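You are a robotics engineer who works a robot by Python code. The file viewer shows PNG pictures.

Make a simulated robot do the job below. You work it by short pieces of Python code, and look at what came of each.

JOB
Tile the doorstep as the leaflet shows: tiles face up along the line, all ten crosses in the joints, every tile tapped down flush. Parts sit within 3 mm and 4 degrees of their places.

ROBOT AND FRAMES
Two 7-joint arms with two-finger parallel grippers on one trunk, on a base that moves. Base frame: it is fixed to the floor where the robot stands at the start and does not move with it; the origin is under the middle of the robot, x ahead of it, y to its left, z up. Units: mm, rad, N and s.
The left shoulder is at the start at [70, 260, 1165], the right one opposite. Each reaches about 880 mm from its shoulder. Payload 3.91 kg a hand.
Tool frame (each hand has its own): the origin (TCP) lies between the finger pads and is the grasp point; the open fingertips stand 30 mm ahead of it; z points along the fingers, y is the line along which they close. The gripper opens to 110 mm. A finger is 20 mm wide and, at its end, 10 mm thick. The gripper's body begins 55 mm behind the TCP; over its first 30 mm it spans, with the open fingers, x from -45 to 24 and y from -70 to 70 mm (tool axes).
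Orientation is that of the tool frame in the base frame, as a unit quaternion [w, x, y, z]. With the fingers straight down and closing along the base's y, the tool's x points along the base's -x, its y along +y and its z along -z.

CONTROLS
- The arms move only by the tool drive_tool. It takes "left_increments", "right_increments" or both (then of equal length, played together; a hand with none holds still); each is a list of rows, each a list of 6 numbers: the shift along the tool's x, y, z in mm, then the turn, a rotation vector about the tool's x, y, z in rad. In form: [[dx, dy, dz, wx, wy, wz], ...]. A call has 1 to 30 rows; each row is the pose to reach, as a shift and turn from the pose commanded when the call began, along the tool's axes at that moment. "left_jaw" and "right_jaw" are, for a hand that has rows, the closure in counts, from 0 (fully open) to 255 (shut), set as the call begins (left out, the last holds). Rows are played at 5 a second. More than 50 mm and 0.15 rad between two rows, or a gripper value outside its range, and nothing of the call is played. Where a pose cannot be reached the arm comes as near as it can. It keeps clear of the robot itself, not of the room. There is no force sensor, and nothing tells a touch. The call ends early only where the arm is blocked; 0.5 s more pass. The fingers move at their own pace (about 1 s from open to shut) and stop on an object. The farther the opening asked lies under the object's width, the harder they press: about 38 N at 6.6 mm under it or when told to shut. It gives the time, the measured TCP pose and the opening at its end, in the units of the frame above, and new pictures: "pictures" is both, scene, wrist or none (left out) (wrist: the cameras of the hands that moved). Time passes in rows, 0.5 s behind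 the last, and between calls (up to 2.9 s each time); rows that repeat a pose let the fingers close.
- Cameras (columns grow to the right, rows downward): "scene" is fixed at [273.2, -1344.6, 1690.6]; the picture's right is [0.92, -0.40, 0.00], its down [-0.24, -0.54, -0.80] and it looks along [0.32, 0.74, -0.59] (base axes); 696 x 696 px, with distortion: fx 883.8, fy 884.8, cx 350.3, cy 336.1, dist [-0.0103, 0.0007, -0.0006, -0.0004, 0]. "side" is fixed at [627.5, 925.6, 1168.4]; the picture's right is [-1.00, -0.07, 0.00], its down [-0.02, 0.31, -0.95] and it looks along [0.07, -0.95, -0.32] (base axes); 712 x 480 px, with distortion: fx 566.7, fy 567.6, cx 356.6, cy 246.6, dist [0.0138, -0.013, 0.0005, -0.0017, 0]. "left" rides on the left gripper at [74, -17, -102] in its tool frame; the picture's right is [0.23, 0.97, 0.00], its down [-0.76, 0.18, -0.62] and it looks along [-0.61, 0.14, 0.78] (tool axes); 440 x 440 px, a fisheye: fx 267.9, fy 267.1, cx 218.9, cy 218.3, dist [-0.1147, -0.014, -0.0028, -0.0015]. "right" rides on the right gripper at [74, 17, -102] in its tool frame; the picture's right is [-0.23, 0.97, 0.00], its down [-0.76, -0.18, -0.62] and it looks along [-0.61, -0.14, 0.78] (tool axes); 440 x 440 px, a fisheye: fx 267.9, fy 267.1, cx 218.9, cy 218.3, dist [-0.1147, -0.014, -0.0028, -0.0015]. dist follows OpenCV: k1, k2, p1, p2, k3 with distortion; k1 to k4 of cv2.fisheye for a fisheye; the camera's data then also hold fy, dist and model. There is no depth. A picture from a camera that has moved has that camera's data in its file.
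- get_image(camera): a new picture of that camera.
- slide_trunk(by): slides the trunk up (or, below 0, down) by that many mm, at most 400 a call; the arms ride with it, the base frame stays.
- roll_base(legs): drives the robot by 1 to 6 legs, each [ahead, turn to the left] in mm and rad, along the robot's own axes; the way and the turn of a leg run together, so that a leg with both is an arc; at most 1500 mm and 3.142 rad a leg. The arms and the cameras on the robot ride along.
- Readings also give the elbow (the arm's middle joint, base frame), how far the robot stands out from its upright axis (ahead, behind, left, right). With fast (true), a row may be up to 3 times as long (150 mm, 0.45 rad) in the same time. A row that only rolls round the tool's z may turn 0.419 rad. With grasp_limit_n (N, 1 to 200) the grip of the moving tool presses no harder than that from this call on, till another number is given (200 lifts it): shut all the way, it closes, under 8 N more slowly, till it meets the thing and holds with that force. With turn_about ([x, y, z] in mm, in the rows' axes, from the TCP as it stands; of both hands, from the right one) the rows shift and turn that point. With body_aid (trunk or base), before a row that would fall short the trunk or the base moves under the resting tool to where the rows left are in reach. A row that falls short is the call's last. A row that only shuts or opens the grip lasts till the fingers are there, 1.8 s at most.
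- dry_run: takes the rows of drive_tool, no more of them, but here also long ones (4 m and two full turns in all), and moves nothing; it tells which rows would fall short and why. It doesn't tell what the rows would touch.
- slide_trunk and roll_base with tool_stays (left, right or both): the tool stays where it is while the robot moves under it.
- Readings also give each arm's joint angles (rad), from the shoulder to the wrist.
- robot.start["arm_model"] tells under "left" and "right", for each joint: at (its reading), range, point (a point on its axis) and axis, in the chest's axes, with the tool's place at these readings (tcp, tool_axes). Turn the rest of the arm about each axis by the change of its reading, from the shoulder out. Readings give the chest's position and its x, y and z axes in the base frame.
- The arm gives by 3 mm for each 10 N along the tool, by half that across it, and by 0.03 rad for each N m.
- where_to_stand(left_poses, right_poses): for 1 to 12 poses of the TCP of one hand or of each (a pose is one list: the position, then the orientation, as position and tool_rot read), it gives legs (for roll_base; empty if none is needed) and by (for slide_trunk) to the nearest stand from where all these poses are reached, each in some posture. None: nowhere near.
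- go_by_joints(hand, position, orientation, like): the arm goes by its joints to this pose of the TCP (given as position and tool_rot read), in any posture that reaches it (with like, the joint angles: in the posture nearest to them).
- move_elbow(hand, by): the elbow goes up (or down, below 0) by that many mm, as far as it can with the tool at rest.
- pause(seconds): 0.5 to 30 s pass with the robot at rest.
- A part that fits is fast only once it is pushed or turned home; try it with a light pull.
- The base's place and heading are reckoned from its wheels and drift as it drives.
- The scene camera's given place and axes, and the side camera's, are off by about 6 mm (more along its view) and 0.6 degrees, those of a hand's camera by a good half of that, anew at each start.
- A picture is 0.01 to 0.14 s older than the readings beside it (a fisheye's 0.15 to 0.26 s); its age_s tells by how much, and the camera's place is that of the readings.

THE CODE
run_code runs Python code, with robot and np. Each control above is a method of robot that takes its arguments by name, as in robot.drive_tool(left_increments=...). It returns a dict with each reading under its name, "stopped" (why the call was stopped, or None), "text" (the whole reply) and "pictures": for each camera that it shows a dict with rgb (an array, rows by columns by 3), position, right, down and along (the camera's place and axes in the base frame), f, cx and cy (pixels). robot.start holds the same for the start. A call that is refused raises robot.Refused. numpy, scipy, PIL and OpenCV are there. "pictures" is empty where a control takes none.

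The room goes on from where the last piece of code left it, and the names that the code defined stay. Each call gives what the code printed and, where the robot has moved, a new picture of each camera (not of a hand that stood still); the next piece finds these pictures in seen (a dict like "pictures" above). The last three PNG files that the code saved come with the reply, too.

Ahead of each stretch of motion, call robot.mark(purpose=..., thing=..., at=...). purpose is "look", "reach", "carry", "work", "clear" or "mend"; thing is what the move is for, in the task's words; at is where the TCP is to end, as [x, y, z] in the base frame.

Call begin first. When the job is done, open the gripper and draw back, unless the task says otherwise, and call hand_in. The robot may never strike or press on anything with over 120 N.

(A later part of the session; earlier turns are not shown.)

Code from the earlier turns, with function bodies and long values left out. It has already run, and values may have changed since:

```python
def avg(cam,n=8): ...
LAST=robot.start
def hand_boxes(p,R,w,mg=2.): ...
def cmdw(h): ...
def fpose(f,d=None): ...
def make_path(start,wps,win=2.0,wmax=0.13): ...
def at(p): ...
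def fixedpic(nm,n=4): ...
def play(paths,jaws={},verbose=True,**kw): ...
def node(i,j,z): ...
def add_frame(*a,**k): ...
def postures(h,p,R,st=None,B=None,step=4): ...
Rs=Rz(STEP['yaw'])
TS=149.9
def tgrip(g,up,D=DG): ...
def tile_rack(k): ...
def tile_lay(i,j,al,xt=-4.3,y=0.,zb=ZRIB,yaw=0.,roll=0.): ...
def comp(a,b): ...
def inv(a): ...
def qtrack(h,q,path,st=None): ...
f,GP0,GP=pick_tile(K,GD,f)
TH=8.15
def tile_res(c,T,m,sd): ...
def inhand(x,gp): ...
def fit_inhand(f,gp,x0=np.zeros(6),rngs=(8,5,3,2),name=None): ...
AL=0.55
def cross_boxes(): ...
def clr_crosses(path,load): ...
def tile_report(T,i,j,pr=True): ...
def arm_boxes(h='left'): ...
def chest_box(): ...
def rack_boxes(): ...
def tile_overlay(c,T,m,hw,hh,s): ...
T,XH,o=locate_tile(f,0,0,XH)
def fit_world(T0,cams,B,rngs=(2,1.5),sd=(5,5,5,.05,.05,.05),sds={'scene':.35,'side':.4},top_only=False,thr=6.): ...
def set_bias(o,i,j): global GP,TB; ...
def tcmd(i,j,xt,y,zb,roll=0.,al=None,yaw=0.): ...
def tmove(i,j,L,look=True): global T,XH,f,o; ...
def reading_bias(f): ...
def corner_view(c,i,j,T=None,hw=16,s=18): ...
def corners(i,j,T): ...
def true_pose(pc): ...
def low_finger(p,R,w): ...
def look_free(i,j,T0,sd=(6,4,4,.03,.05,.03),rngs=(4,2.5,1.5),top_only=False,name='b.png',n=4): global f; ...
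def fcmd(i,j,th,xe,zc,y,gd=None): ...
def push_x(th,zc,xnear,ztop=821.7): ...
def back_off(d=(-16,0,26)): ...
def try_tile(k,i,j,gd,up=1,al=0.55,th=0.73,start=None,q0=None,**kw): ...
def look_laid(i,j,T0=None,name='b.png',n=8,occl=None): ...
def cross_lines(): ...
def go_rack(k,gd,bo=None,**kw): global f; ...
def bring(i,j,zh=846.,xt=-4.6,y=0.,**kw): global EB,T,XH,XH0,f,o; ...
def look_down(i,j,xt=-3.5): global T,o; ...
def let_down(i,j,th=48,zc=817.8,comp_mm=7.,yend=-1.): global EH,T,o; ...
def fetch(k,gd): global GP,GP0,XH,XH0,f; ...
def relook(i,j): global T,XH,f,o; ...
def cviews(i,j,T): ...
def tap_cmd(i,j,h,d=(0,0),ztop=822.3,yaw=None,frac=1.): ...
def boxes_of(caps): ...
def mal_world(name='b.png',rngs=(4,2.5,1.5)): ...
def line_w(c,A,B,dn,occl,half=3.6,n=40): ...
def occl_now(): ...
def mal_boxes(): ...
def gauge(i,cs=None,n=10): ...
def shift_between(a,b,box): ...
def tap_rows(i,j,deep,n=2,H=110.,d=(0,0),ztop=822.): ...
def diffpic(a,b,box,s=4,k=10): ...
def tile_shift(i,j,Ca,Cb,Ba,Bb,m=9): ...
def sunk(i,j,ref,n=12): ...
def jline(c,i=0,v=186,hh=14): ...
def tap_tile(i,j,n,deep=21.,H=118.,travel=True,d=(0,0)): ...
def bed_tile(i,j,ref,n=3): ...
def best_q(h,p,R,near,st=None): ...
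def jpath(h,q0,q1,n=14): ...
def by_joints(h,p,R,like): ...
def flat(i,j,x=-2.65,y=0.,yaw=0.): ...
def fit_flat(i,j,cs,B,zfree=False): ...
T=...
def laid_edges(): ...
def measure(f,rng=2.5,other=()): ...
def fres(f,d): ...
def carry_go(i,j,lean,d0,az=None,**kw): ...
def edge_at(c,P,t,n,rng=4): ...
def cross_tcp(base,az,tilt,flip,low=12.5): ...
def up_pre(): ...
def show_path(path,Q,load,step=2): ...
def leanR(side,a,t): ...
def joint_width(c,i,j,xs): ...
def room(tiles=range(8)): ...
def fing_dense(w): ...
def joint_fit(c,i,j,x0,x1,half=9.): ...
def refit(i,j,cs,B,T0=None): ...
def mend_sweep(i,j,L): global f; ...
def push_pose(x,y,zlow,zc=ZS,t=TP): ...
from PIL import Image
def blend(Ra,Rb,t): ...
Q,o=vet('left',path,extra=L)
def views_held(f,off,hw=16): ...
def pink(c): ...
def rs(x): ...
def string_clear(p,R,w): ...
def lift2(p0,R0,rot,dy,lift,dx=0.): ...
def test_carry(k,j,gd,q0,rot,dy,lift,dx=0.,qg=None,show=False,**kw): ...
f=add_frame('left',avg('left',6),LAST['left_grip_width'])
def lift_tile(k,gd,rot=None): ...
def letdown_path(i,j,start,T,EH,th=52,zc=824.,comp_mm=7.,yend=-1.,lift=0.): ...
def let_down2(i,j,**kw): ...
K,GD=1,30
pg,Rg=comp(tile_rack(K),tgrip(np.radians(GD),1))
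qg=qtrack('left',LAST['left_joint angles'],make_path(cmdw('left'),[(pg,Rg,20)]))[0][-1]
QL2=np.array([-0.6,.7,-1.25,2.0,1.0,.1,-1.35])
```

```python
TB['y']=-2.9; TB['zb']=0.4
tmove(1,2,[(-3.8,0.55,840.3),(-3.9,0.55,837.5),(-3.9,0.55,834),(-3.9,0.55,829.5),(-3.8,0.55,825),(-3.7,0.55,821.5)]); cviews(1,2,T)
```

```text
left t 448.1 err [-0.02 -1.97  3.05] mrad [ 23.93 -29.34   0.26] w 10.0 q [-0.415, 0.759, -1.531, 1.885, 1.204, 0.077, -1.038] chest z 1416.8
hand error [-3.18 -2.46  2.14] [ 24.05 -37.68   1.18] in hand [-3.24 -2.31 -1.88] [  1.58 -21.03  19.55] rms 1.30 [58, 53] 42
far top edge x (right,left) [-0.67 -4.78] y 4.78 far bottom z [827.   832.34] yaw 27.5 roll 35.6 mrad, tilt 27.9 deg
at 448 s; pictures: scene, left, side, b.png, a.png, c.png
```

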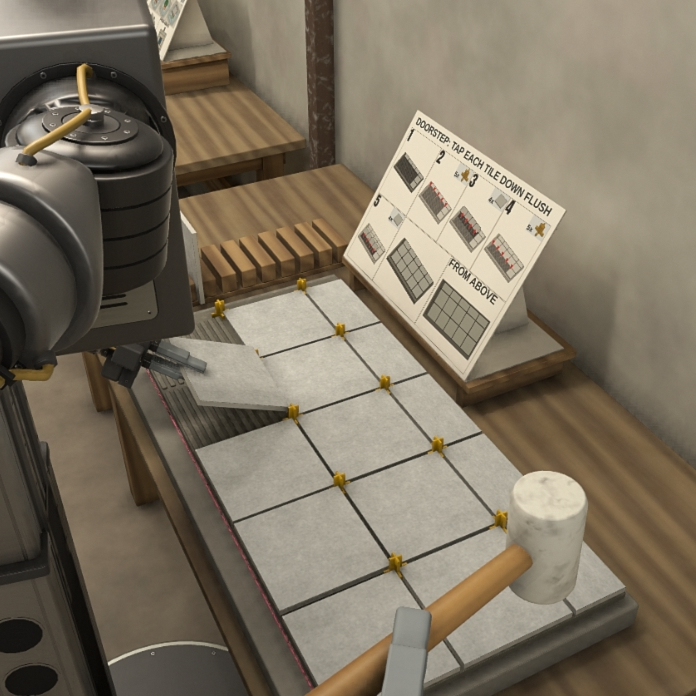

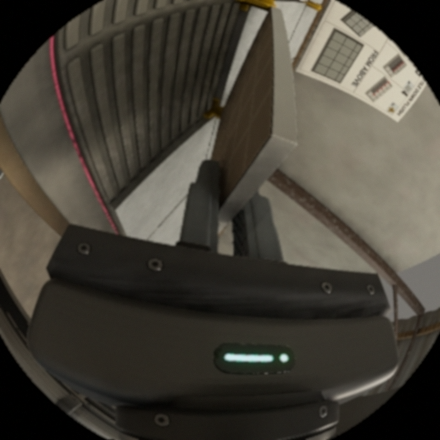

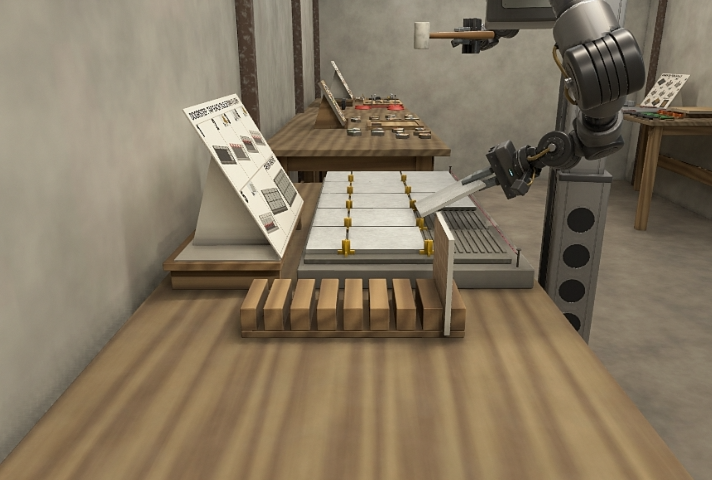

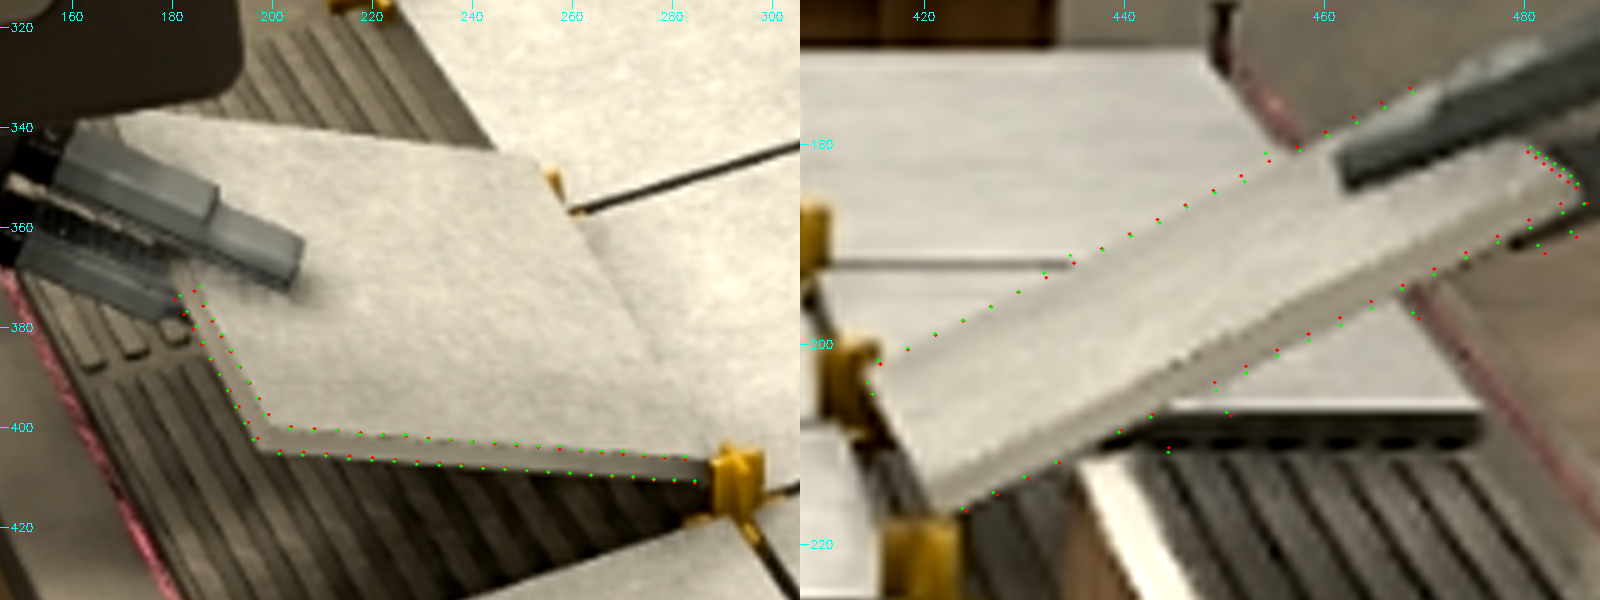

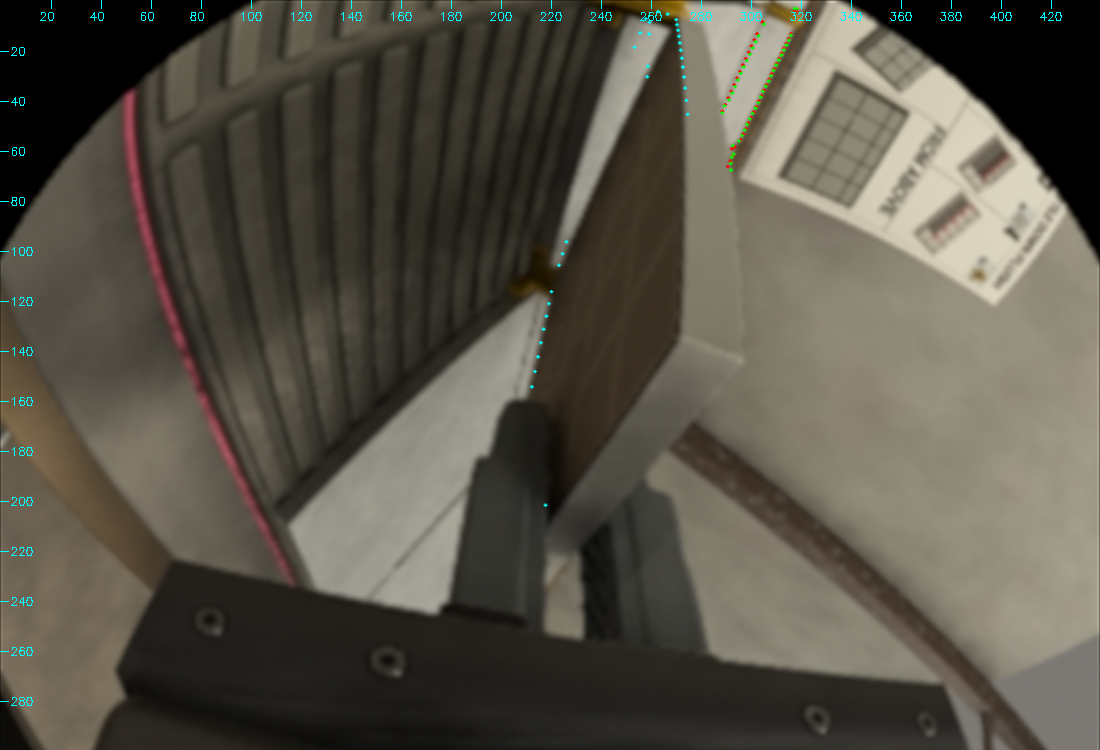

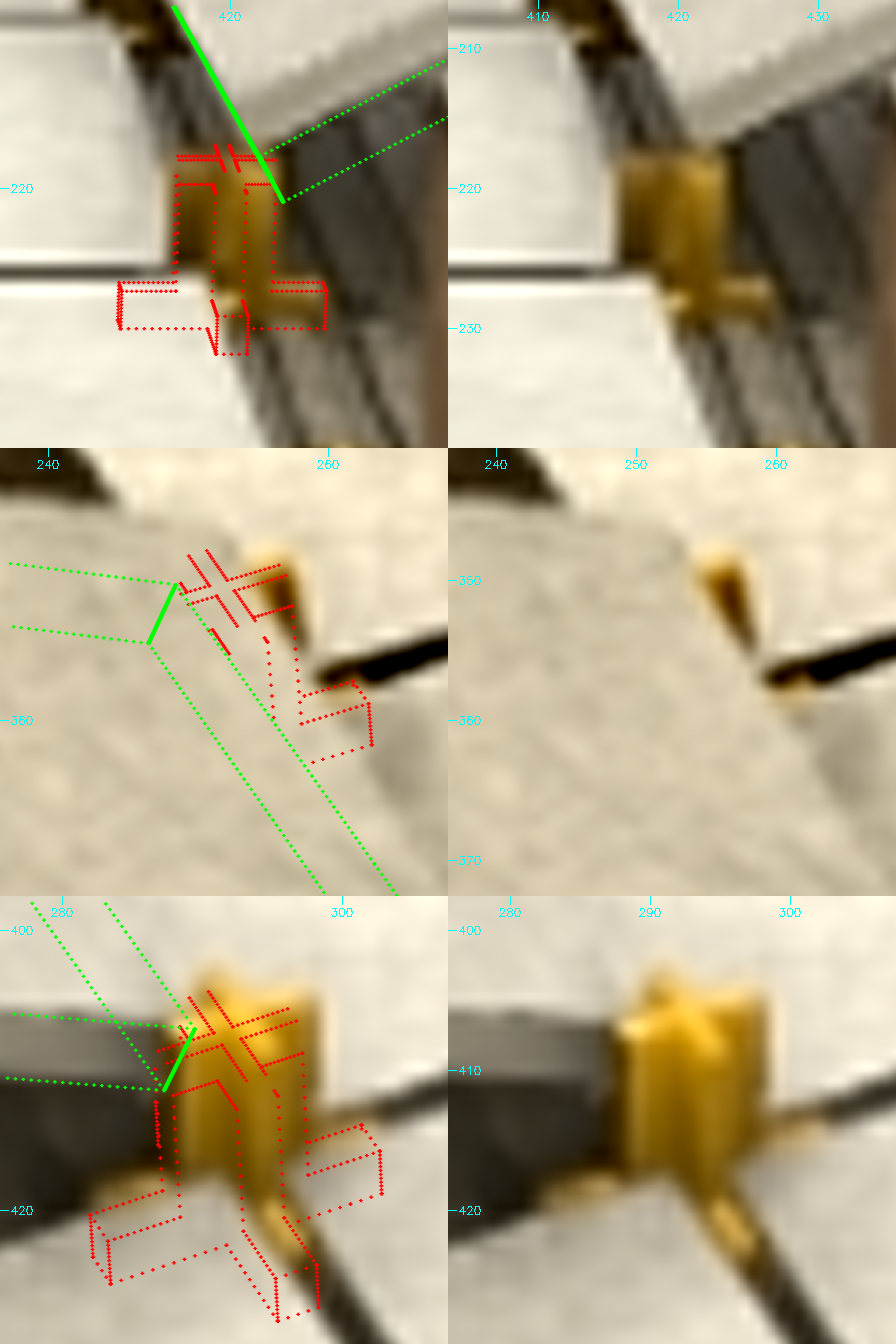

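```python
cs={nm:fixedpic(nm,8) for nm in('scene','side')}; B=hand_boxes(*fpose(f),10.,3.)+cross_boxes()+arm_boxes()[1:4]+[chest_box()]+rack_boxes()
best=None
for roll in(0.05,0.07,0.09):
  for yaw in(0.0,0.02):
    T0=tile_lay(1,2,np.radians(27),xt=-1,y=2.,zb=833.5,roll=roll,yaw=yaw); T1,ms,Qf=fit_world(T0,cs,B,(4,3,2,1.5),(4,4,4,.05,.05,.05)); r_=np.concatenate([tile_res(cs[nm],T1,ms[nm],1.) for nm in cs]); sc_=(np.abs(r_)<0.4).sum()
    if best is None or sc_>best[0]: best=(sc_,T1,ms,Qf.rms)
print(best[0],best[3]); Tj=best[1]; _=tile_report(Tj,1,2)
Image.fromarray(np.hstack([tile_overlay(cs['scene'],Tj,best[2]['scene'],80,60,5),tile_overlay(cs['side'],Tj,best[2]['side'],40,30,10)])).save('b.png')
C=np.array([[TS/2,s*TS/2,z*TH/2] for z in(1,-1) for s in(-1,1)])@Tj[1].T+Tj[0]; print((C-node(1,2,0))@Rs)
```

```text
132 0.6849842256558552
far top edge x (right,left) [-0.58  0.42] y 4.72 far bottom z [827.73 839.96] yaw -6.6 roll 81.7 mrad, tilt 26.9 deg
[[ -0.58   7.33 834.97]
 [  0.42 156.72 847.2 ]
 [ -4.27   7.94 827.73]
 [ -3.28 157.34 839.96]]
at 448 s; pictures: b.png
```

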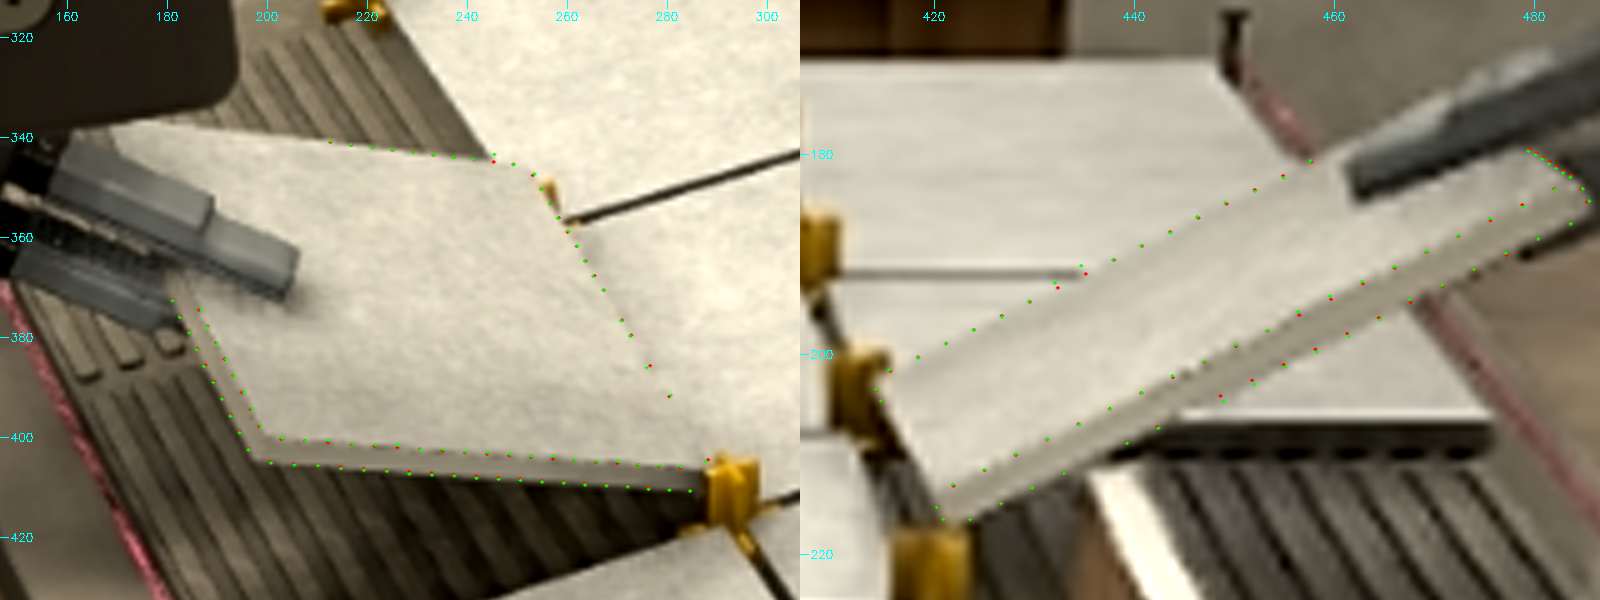

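```python
def tmend(i,j,L):
    path=[tcmd(i,j,*l) for l in L]; robot.mark(purpose='mend',thing='tile',at=at(path[-1][0])); r=play({'left':path})
XHs=XH.copy()
tmend(1,2,[(-4.0,0.55,825),(-4.3,0.55,831),(-4.5,0.3,837),(-4.6,-0.2,841.5),(-4.6,-0.4,843)])
XH=np.array([-3.4,-0.4,-0.2,.002,.003,.002]); f=add_frame('left',avg('left',4),8.5); XH=fit_inhand(f,GP0,XH); relook(1,2); cviews(1,2,T)
```

```text
left t 449.6 err [-0.39 -2.46 -1.65] mrad [1.21 2.75 1.6 ] w 8.8 q [-0.424, 0.792, -1.538, 1.983, 1.192, 0.044, -1.07] chest z 1415.8
in hand [-4.32  0.04 -0.16] [ 2.47  0.74 10.21] sd [0.56 0.4  0.16] [1.26 1.18 3.11] rms 0.44 n 78
hand error [-0.16 -2.55 -0.87] [-0.46  7.92  1.76] in hand [-2.95 -1.04  0.18] [ 2.63  1.15 15.57] rms 0.73 [82, 85] 44
far top edge x (right,left) [-2.27 -5.7 ] y 2.81 far bottom z [840.49 842.65] yaw 22.8 roll 14.4 mrad, tilt 31.9 deg
at 450 s; pictures: scene, left, side, b.png, a.png, c.png
```

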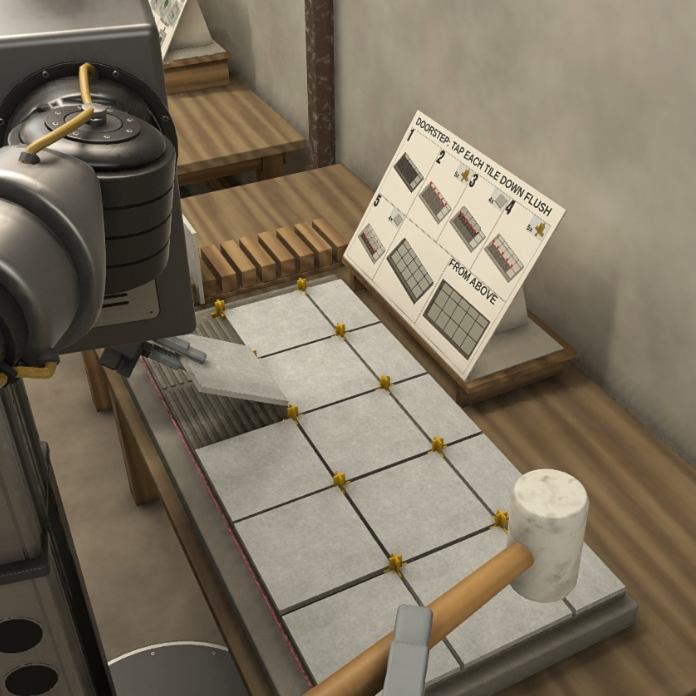

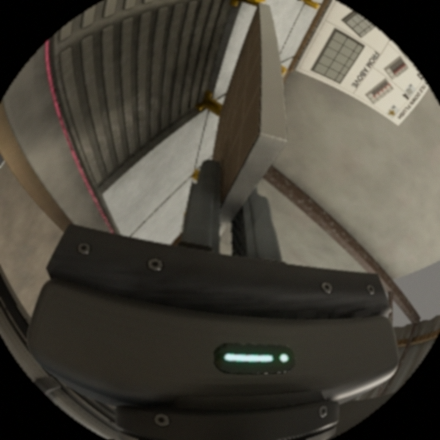

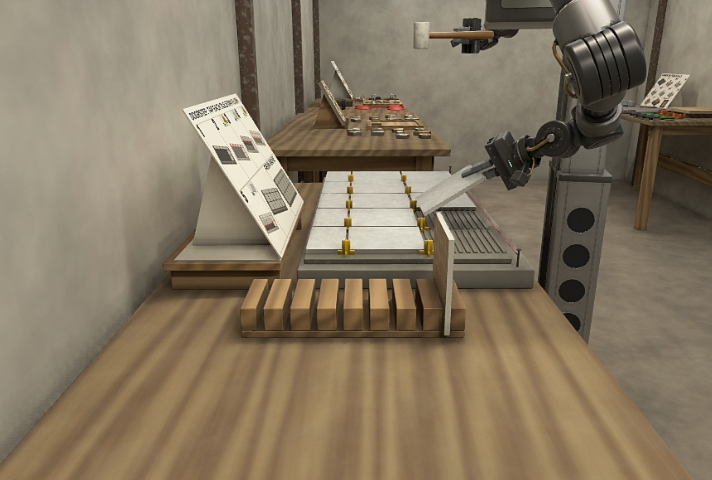

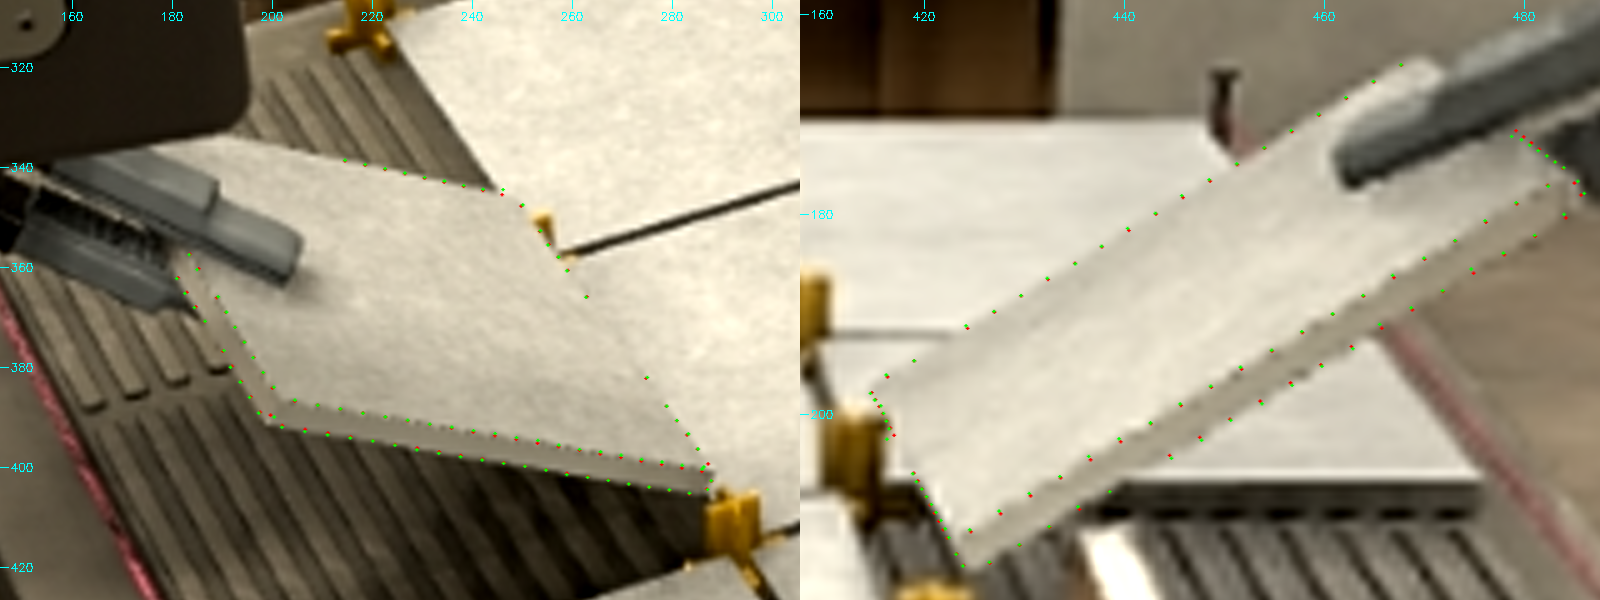

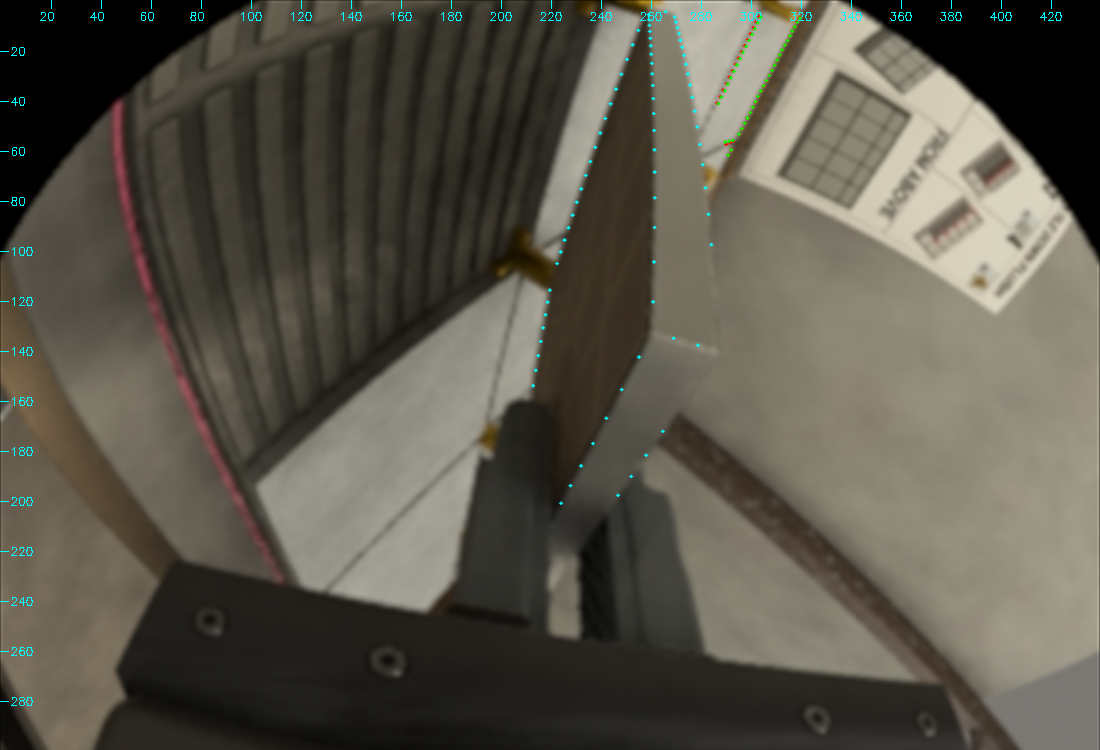

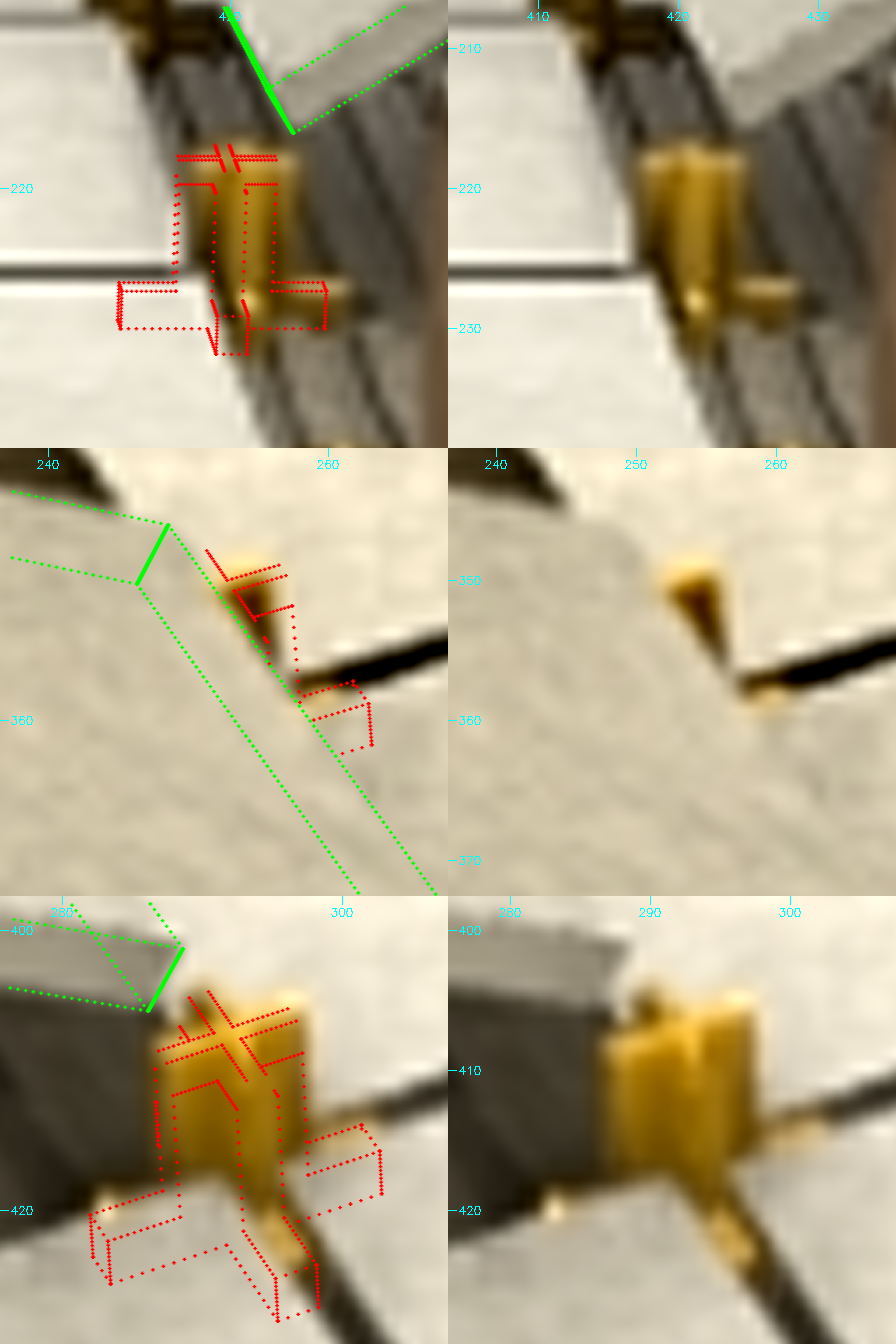

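```python
GP=inv(inhand(XH,GP0)); set_bias(o,1,2)
TB['yaw']=-0.002; TB['roll']=-0.001
tmend(1,2,[(-5.0,1.5,842.2,0.006,None,0.016),(-5.8,0.5,842,0.,None,0.010),(-5.9,0.4,840.5,0.,None,0.010)]); relook(1,2); set_bias(o,1,2)
```

```text
{'xt': -0.897, 'y': -2.3144, 'zb': -1.837, 'yaw': 0.0016, 'roll': 0.0002}
left t 450.5 err [ 1.78  0.41 -1.93] mrad [-4.02 -0.77 -1.  ] w 8.8 q [-0.421, 0.799, -1.541, 1.963, 1.182, 0.066, -1.042] chest z 1415.8
hand error [ 0.68 -1.83 -1.3 ] [-4.85 -1.91 -3.77] in hand [-3.63 -0.23 -0.09] [ 2.47  2.51 15.68] rms 0.75 [82, 81] 46
far top edge x (right,left) [-4.5  -5.76] y 0.85 far bottom z [841.47 840.86] yaw 8.4 roll -4.1 mrad, tilt 31.5 deg
{'xt': -0.1654, 'y': -1.8872, 'zb': -1.1075, 'yaw': -0.0036, 'roll': -0.0051}
at 451 s; pictures: scene, side, b.png, a.png
```

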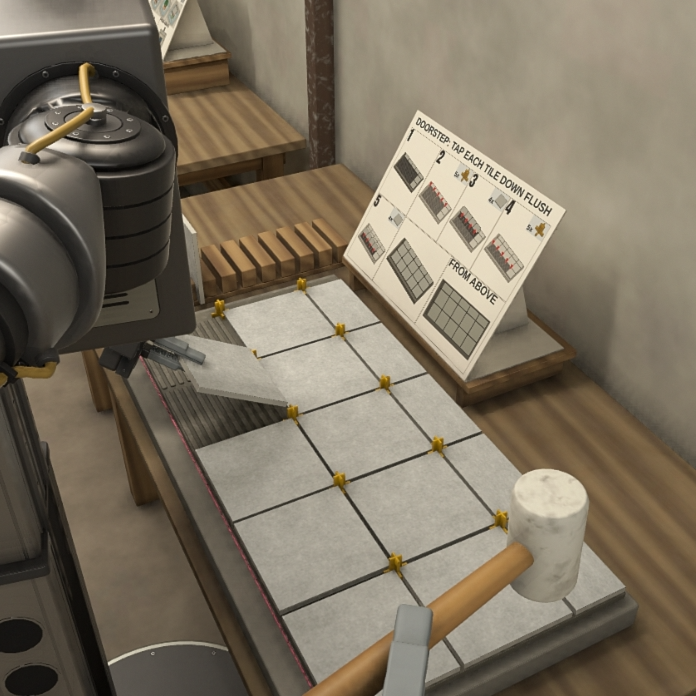

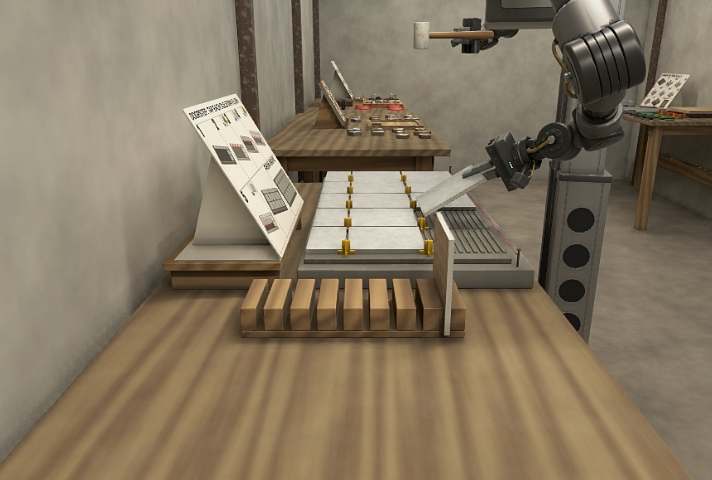

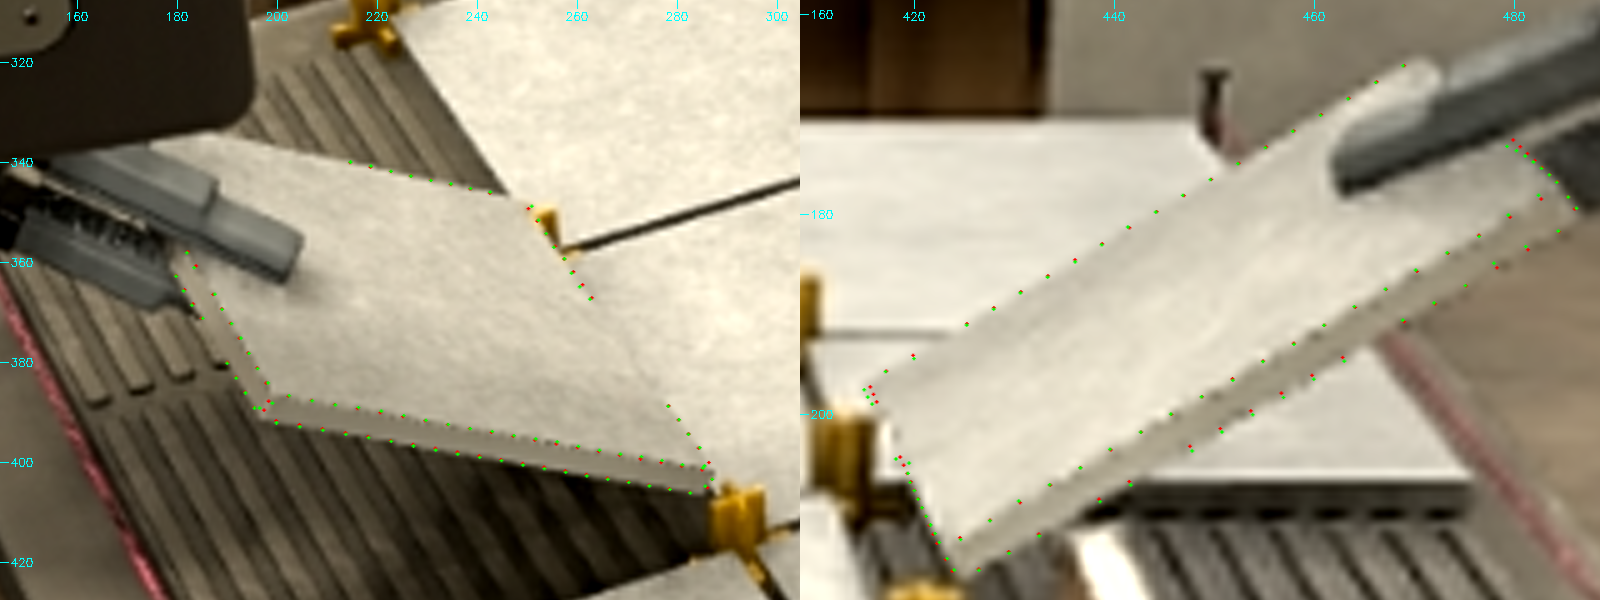

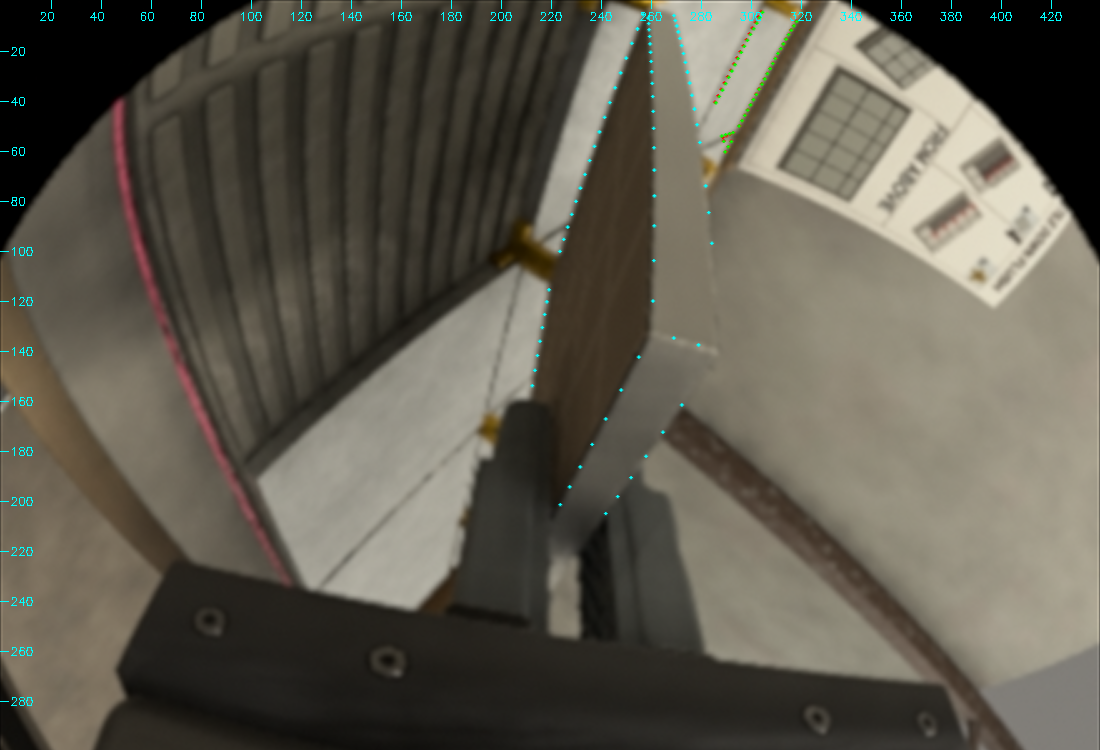

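```python
tmend(1,2,[(-5.7,0.3,840.0,0.,None,0.012),(-5.8,0.2,837.5,0.,None,0.012),(-5.8,0.2,835,0.,None,0.012),(-5.8,0.2,833,0.,None,0.012)]); relook(1,2); cviews(1,2,T)
```

```text
left t 451.8 err [ 1.88 -2.79 -0.74] mrad [2.96 0.52 0.06] w 8.8 q [-0.419, 0.78, -1.534, 1.941, 1.18, 0.056, -1.042] chest z 1415.8
hand error [ 0.81 -3.71 -0.52] [ 2.23  3.25 -1.16] in hand [-3.37 -0.49  0.05] [ 1.38  1.89 16.63] rms 0.78 [90, 83] 53
far top edge x (right,left) [-4.56 -6.95] y -0.92 far bottom z [832.62 833.68] yaw 16.0 roll 7.0 mrad, tilt 31.7 deg
at 452 s; pictures: scene, left, side, b.png, a.png, c.png
```

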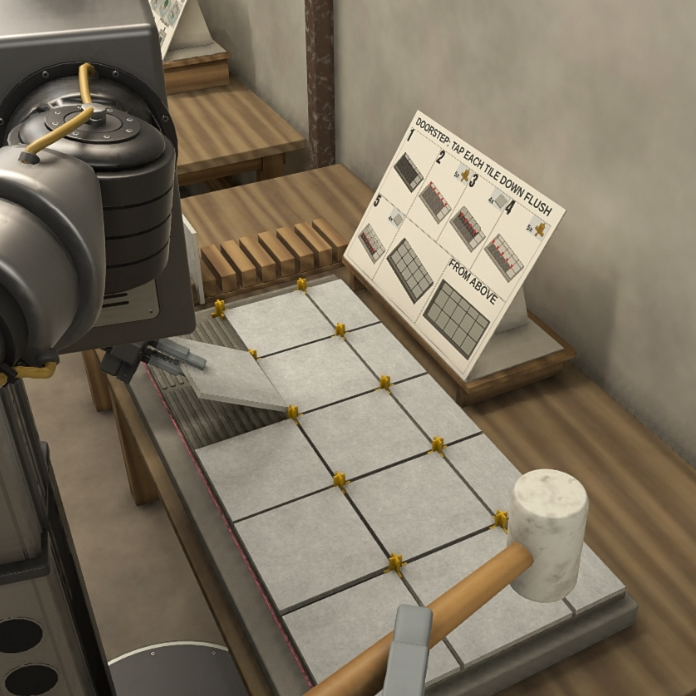

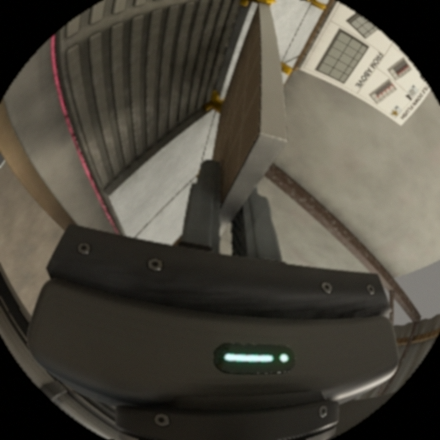

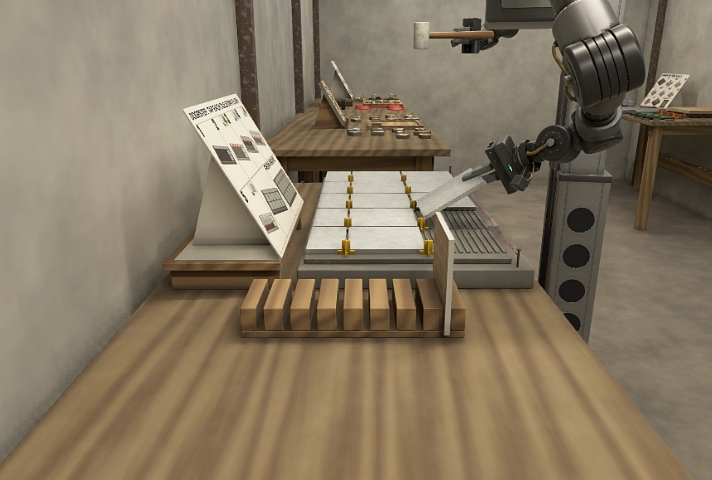

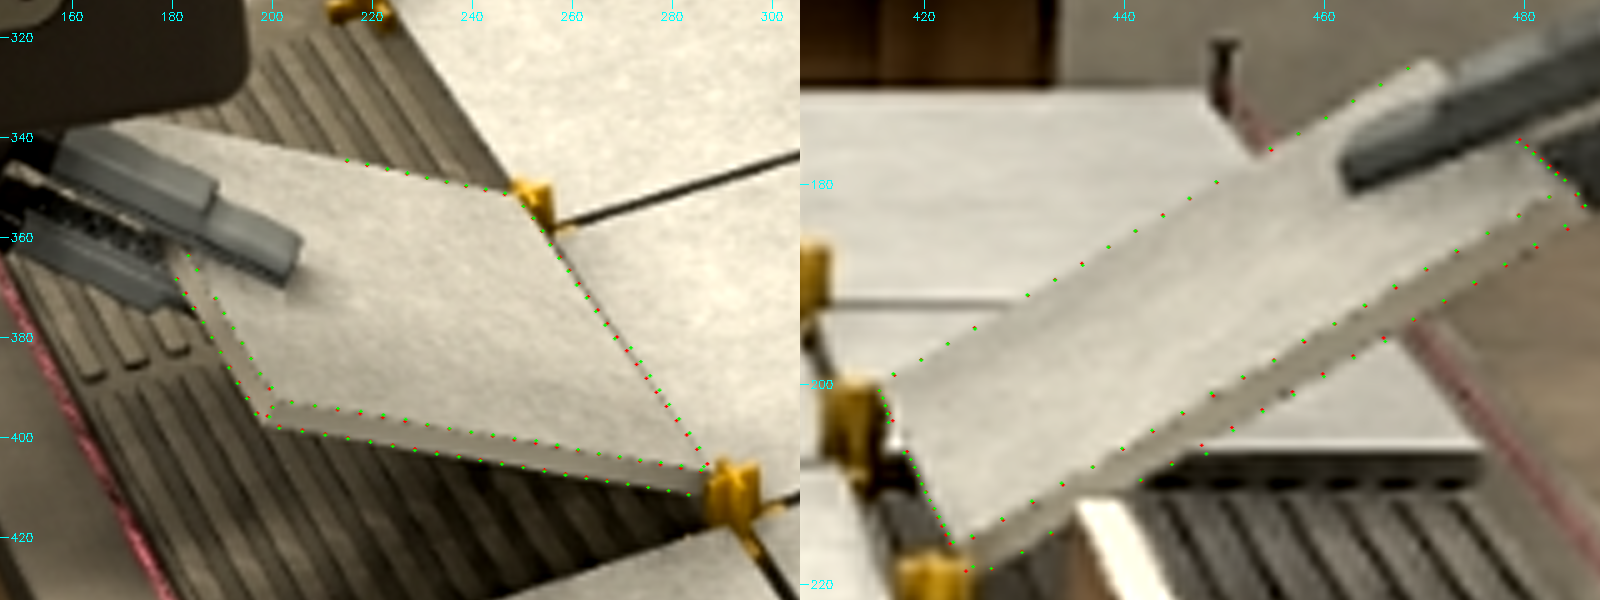

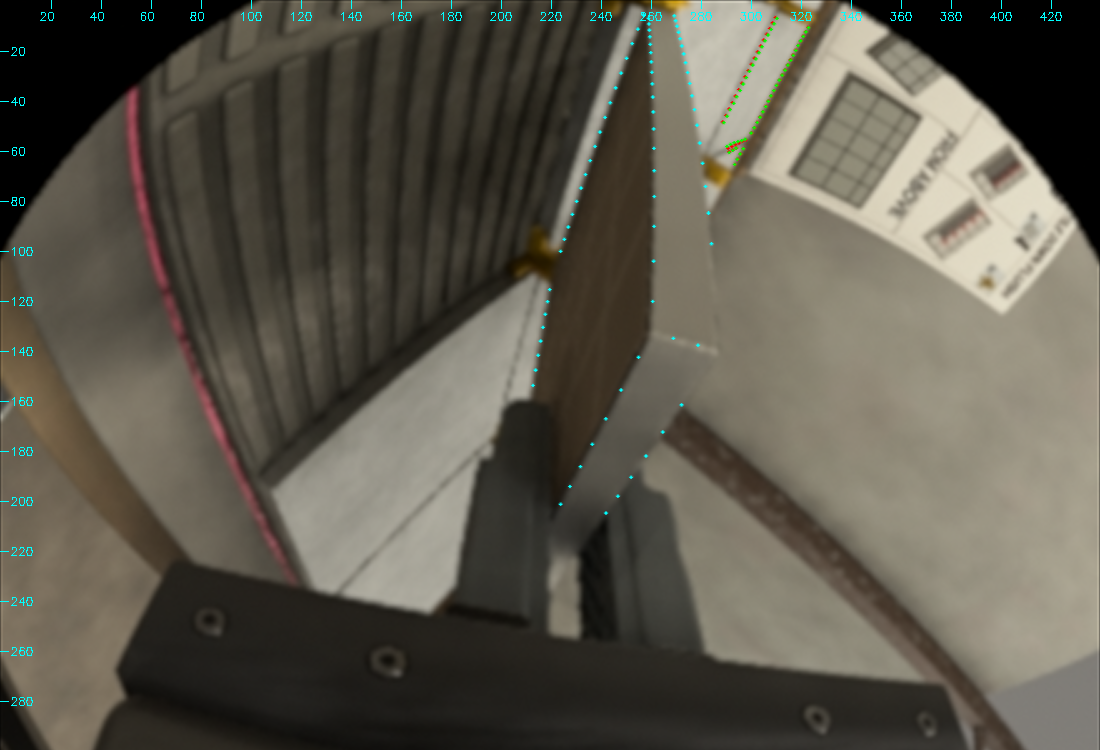

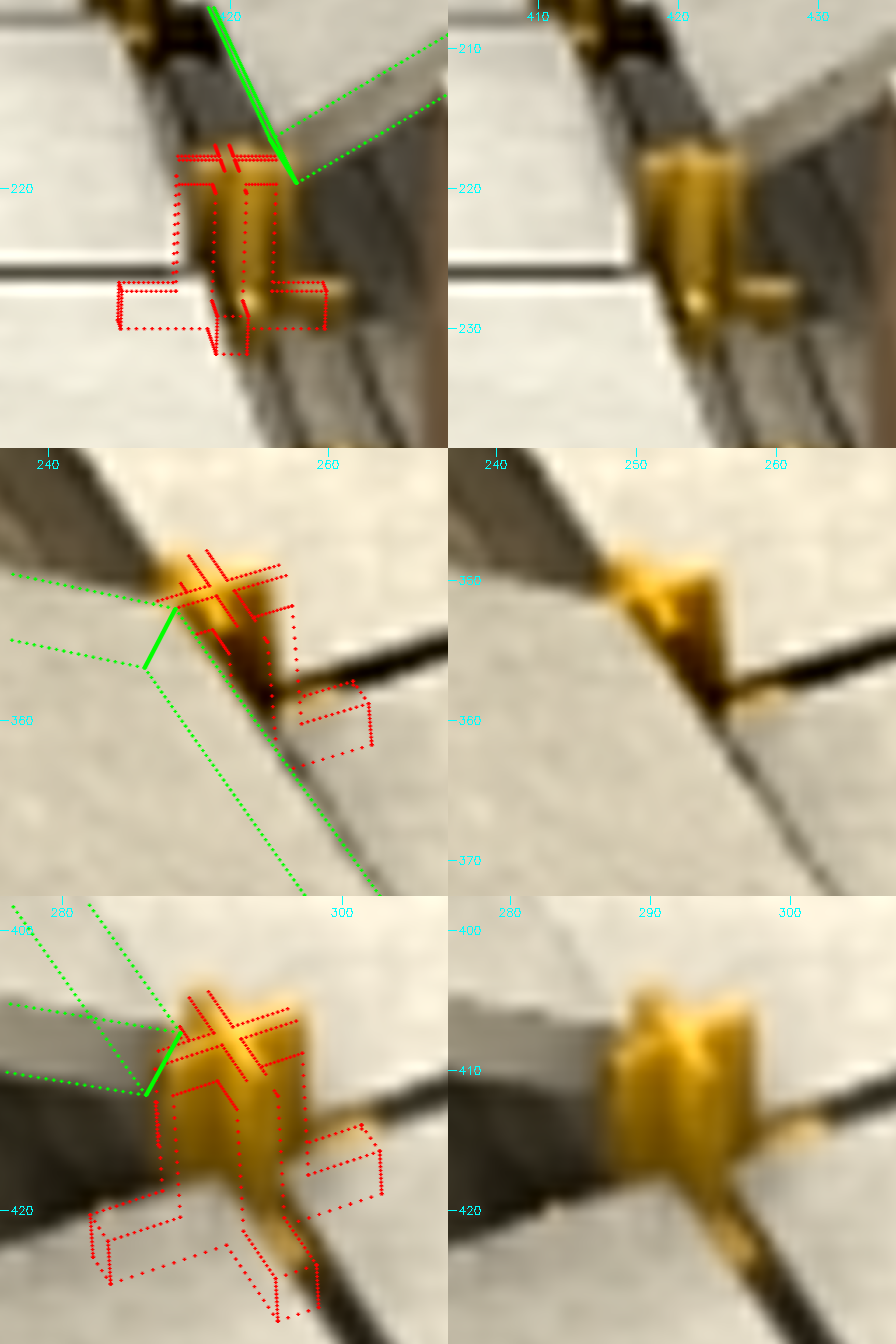

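```python
set_bias(o,1,2); TB['y']=-2.7; TB['yaw']=-0.002; TB['roll']=-0.002
tmove(1,2,[(-5.7,0.3,832,0.,None,0.012),(-5.7,0.4,829.5,0.,None,0.012),(-5.6,0.4,826.5,0.,None,0.012),(-5.5,0.4,823,0.,None,0.012)]); cviews(1,2,T)
```

```text
{'xt': -0.1571, 'y': -3.0239, 'zb': -0.8915, 'yaw': 0.0004, 'roll': 0.002}
left t 453.0 err [ 0.53 -2.73  1.2 ] mrad [ 1.1   3.46 -1.66] w 8.8 q [-0.417, 0.773, -1.527, 1.899, 1.171, 0.068, -1.005] chest z 1415.8
hand error [-0.32 -2.55  0.66] [ 0.36 -0.27 -4.13] in hand [-3.4  -0.47 -0.  ] [ 1.78  3.51 16.18] rms 0.67 [89, 77] 56
far top edge x (right,left) [-5.62 -7.25] y 0.77 far bottom z [824.19 824.49] yaw 10.8 roll 1.9 mrad, tilt 31.6 deg
at 453 s; pictures: scene, left, side, b.png, a.png, c.png
```

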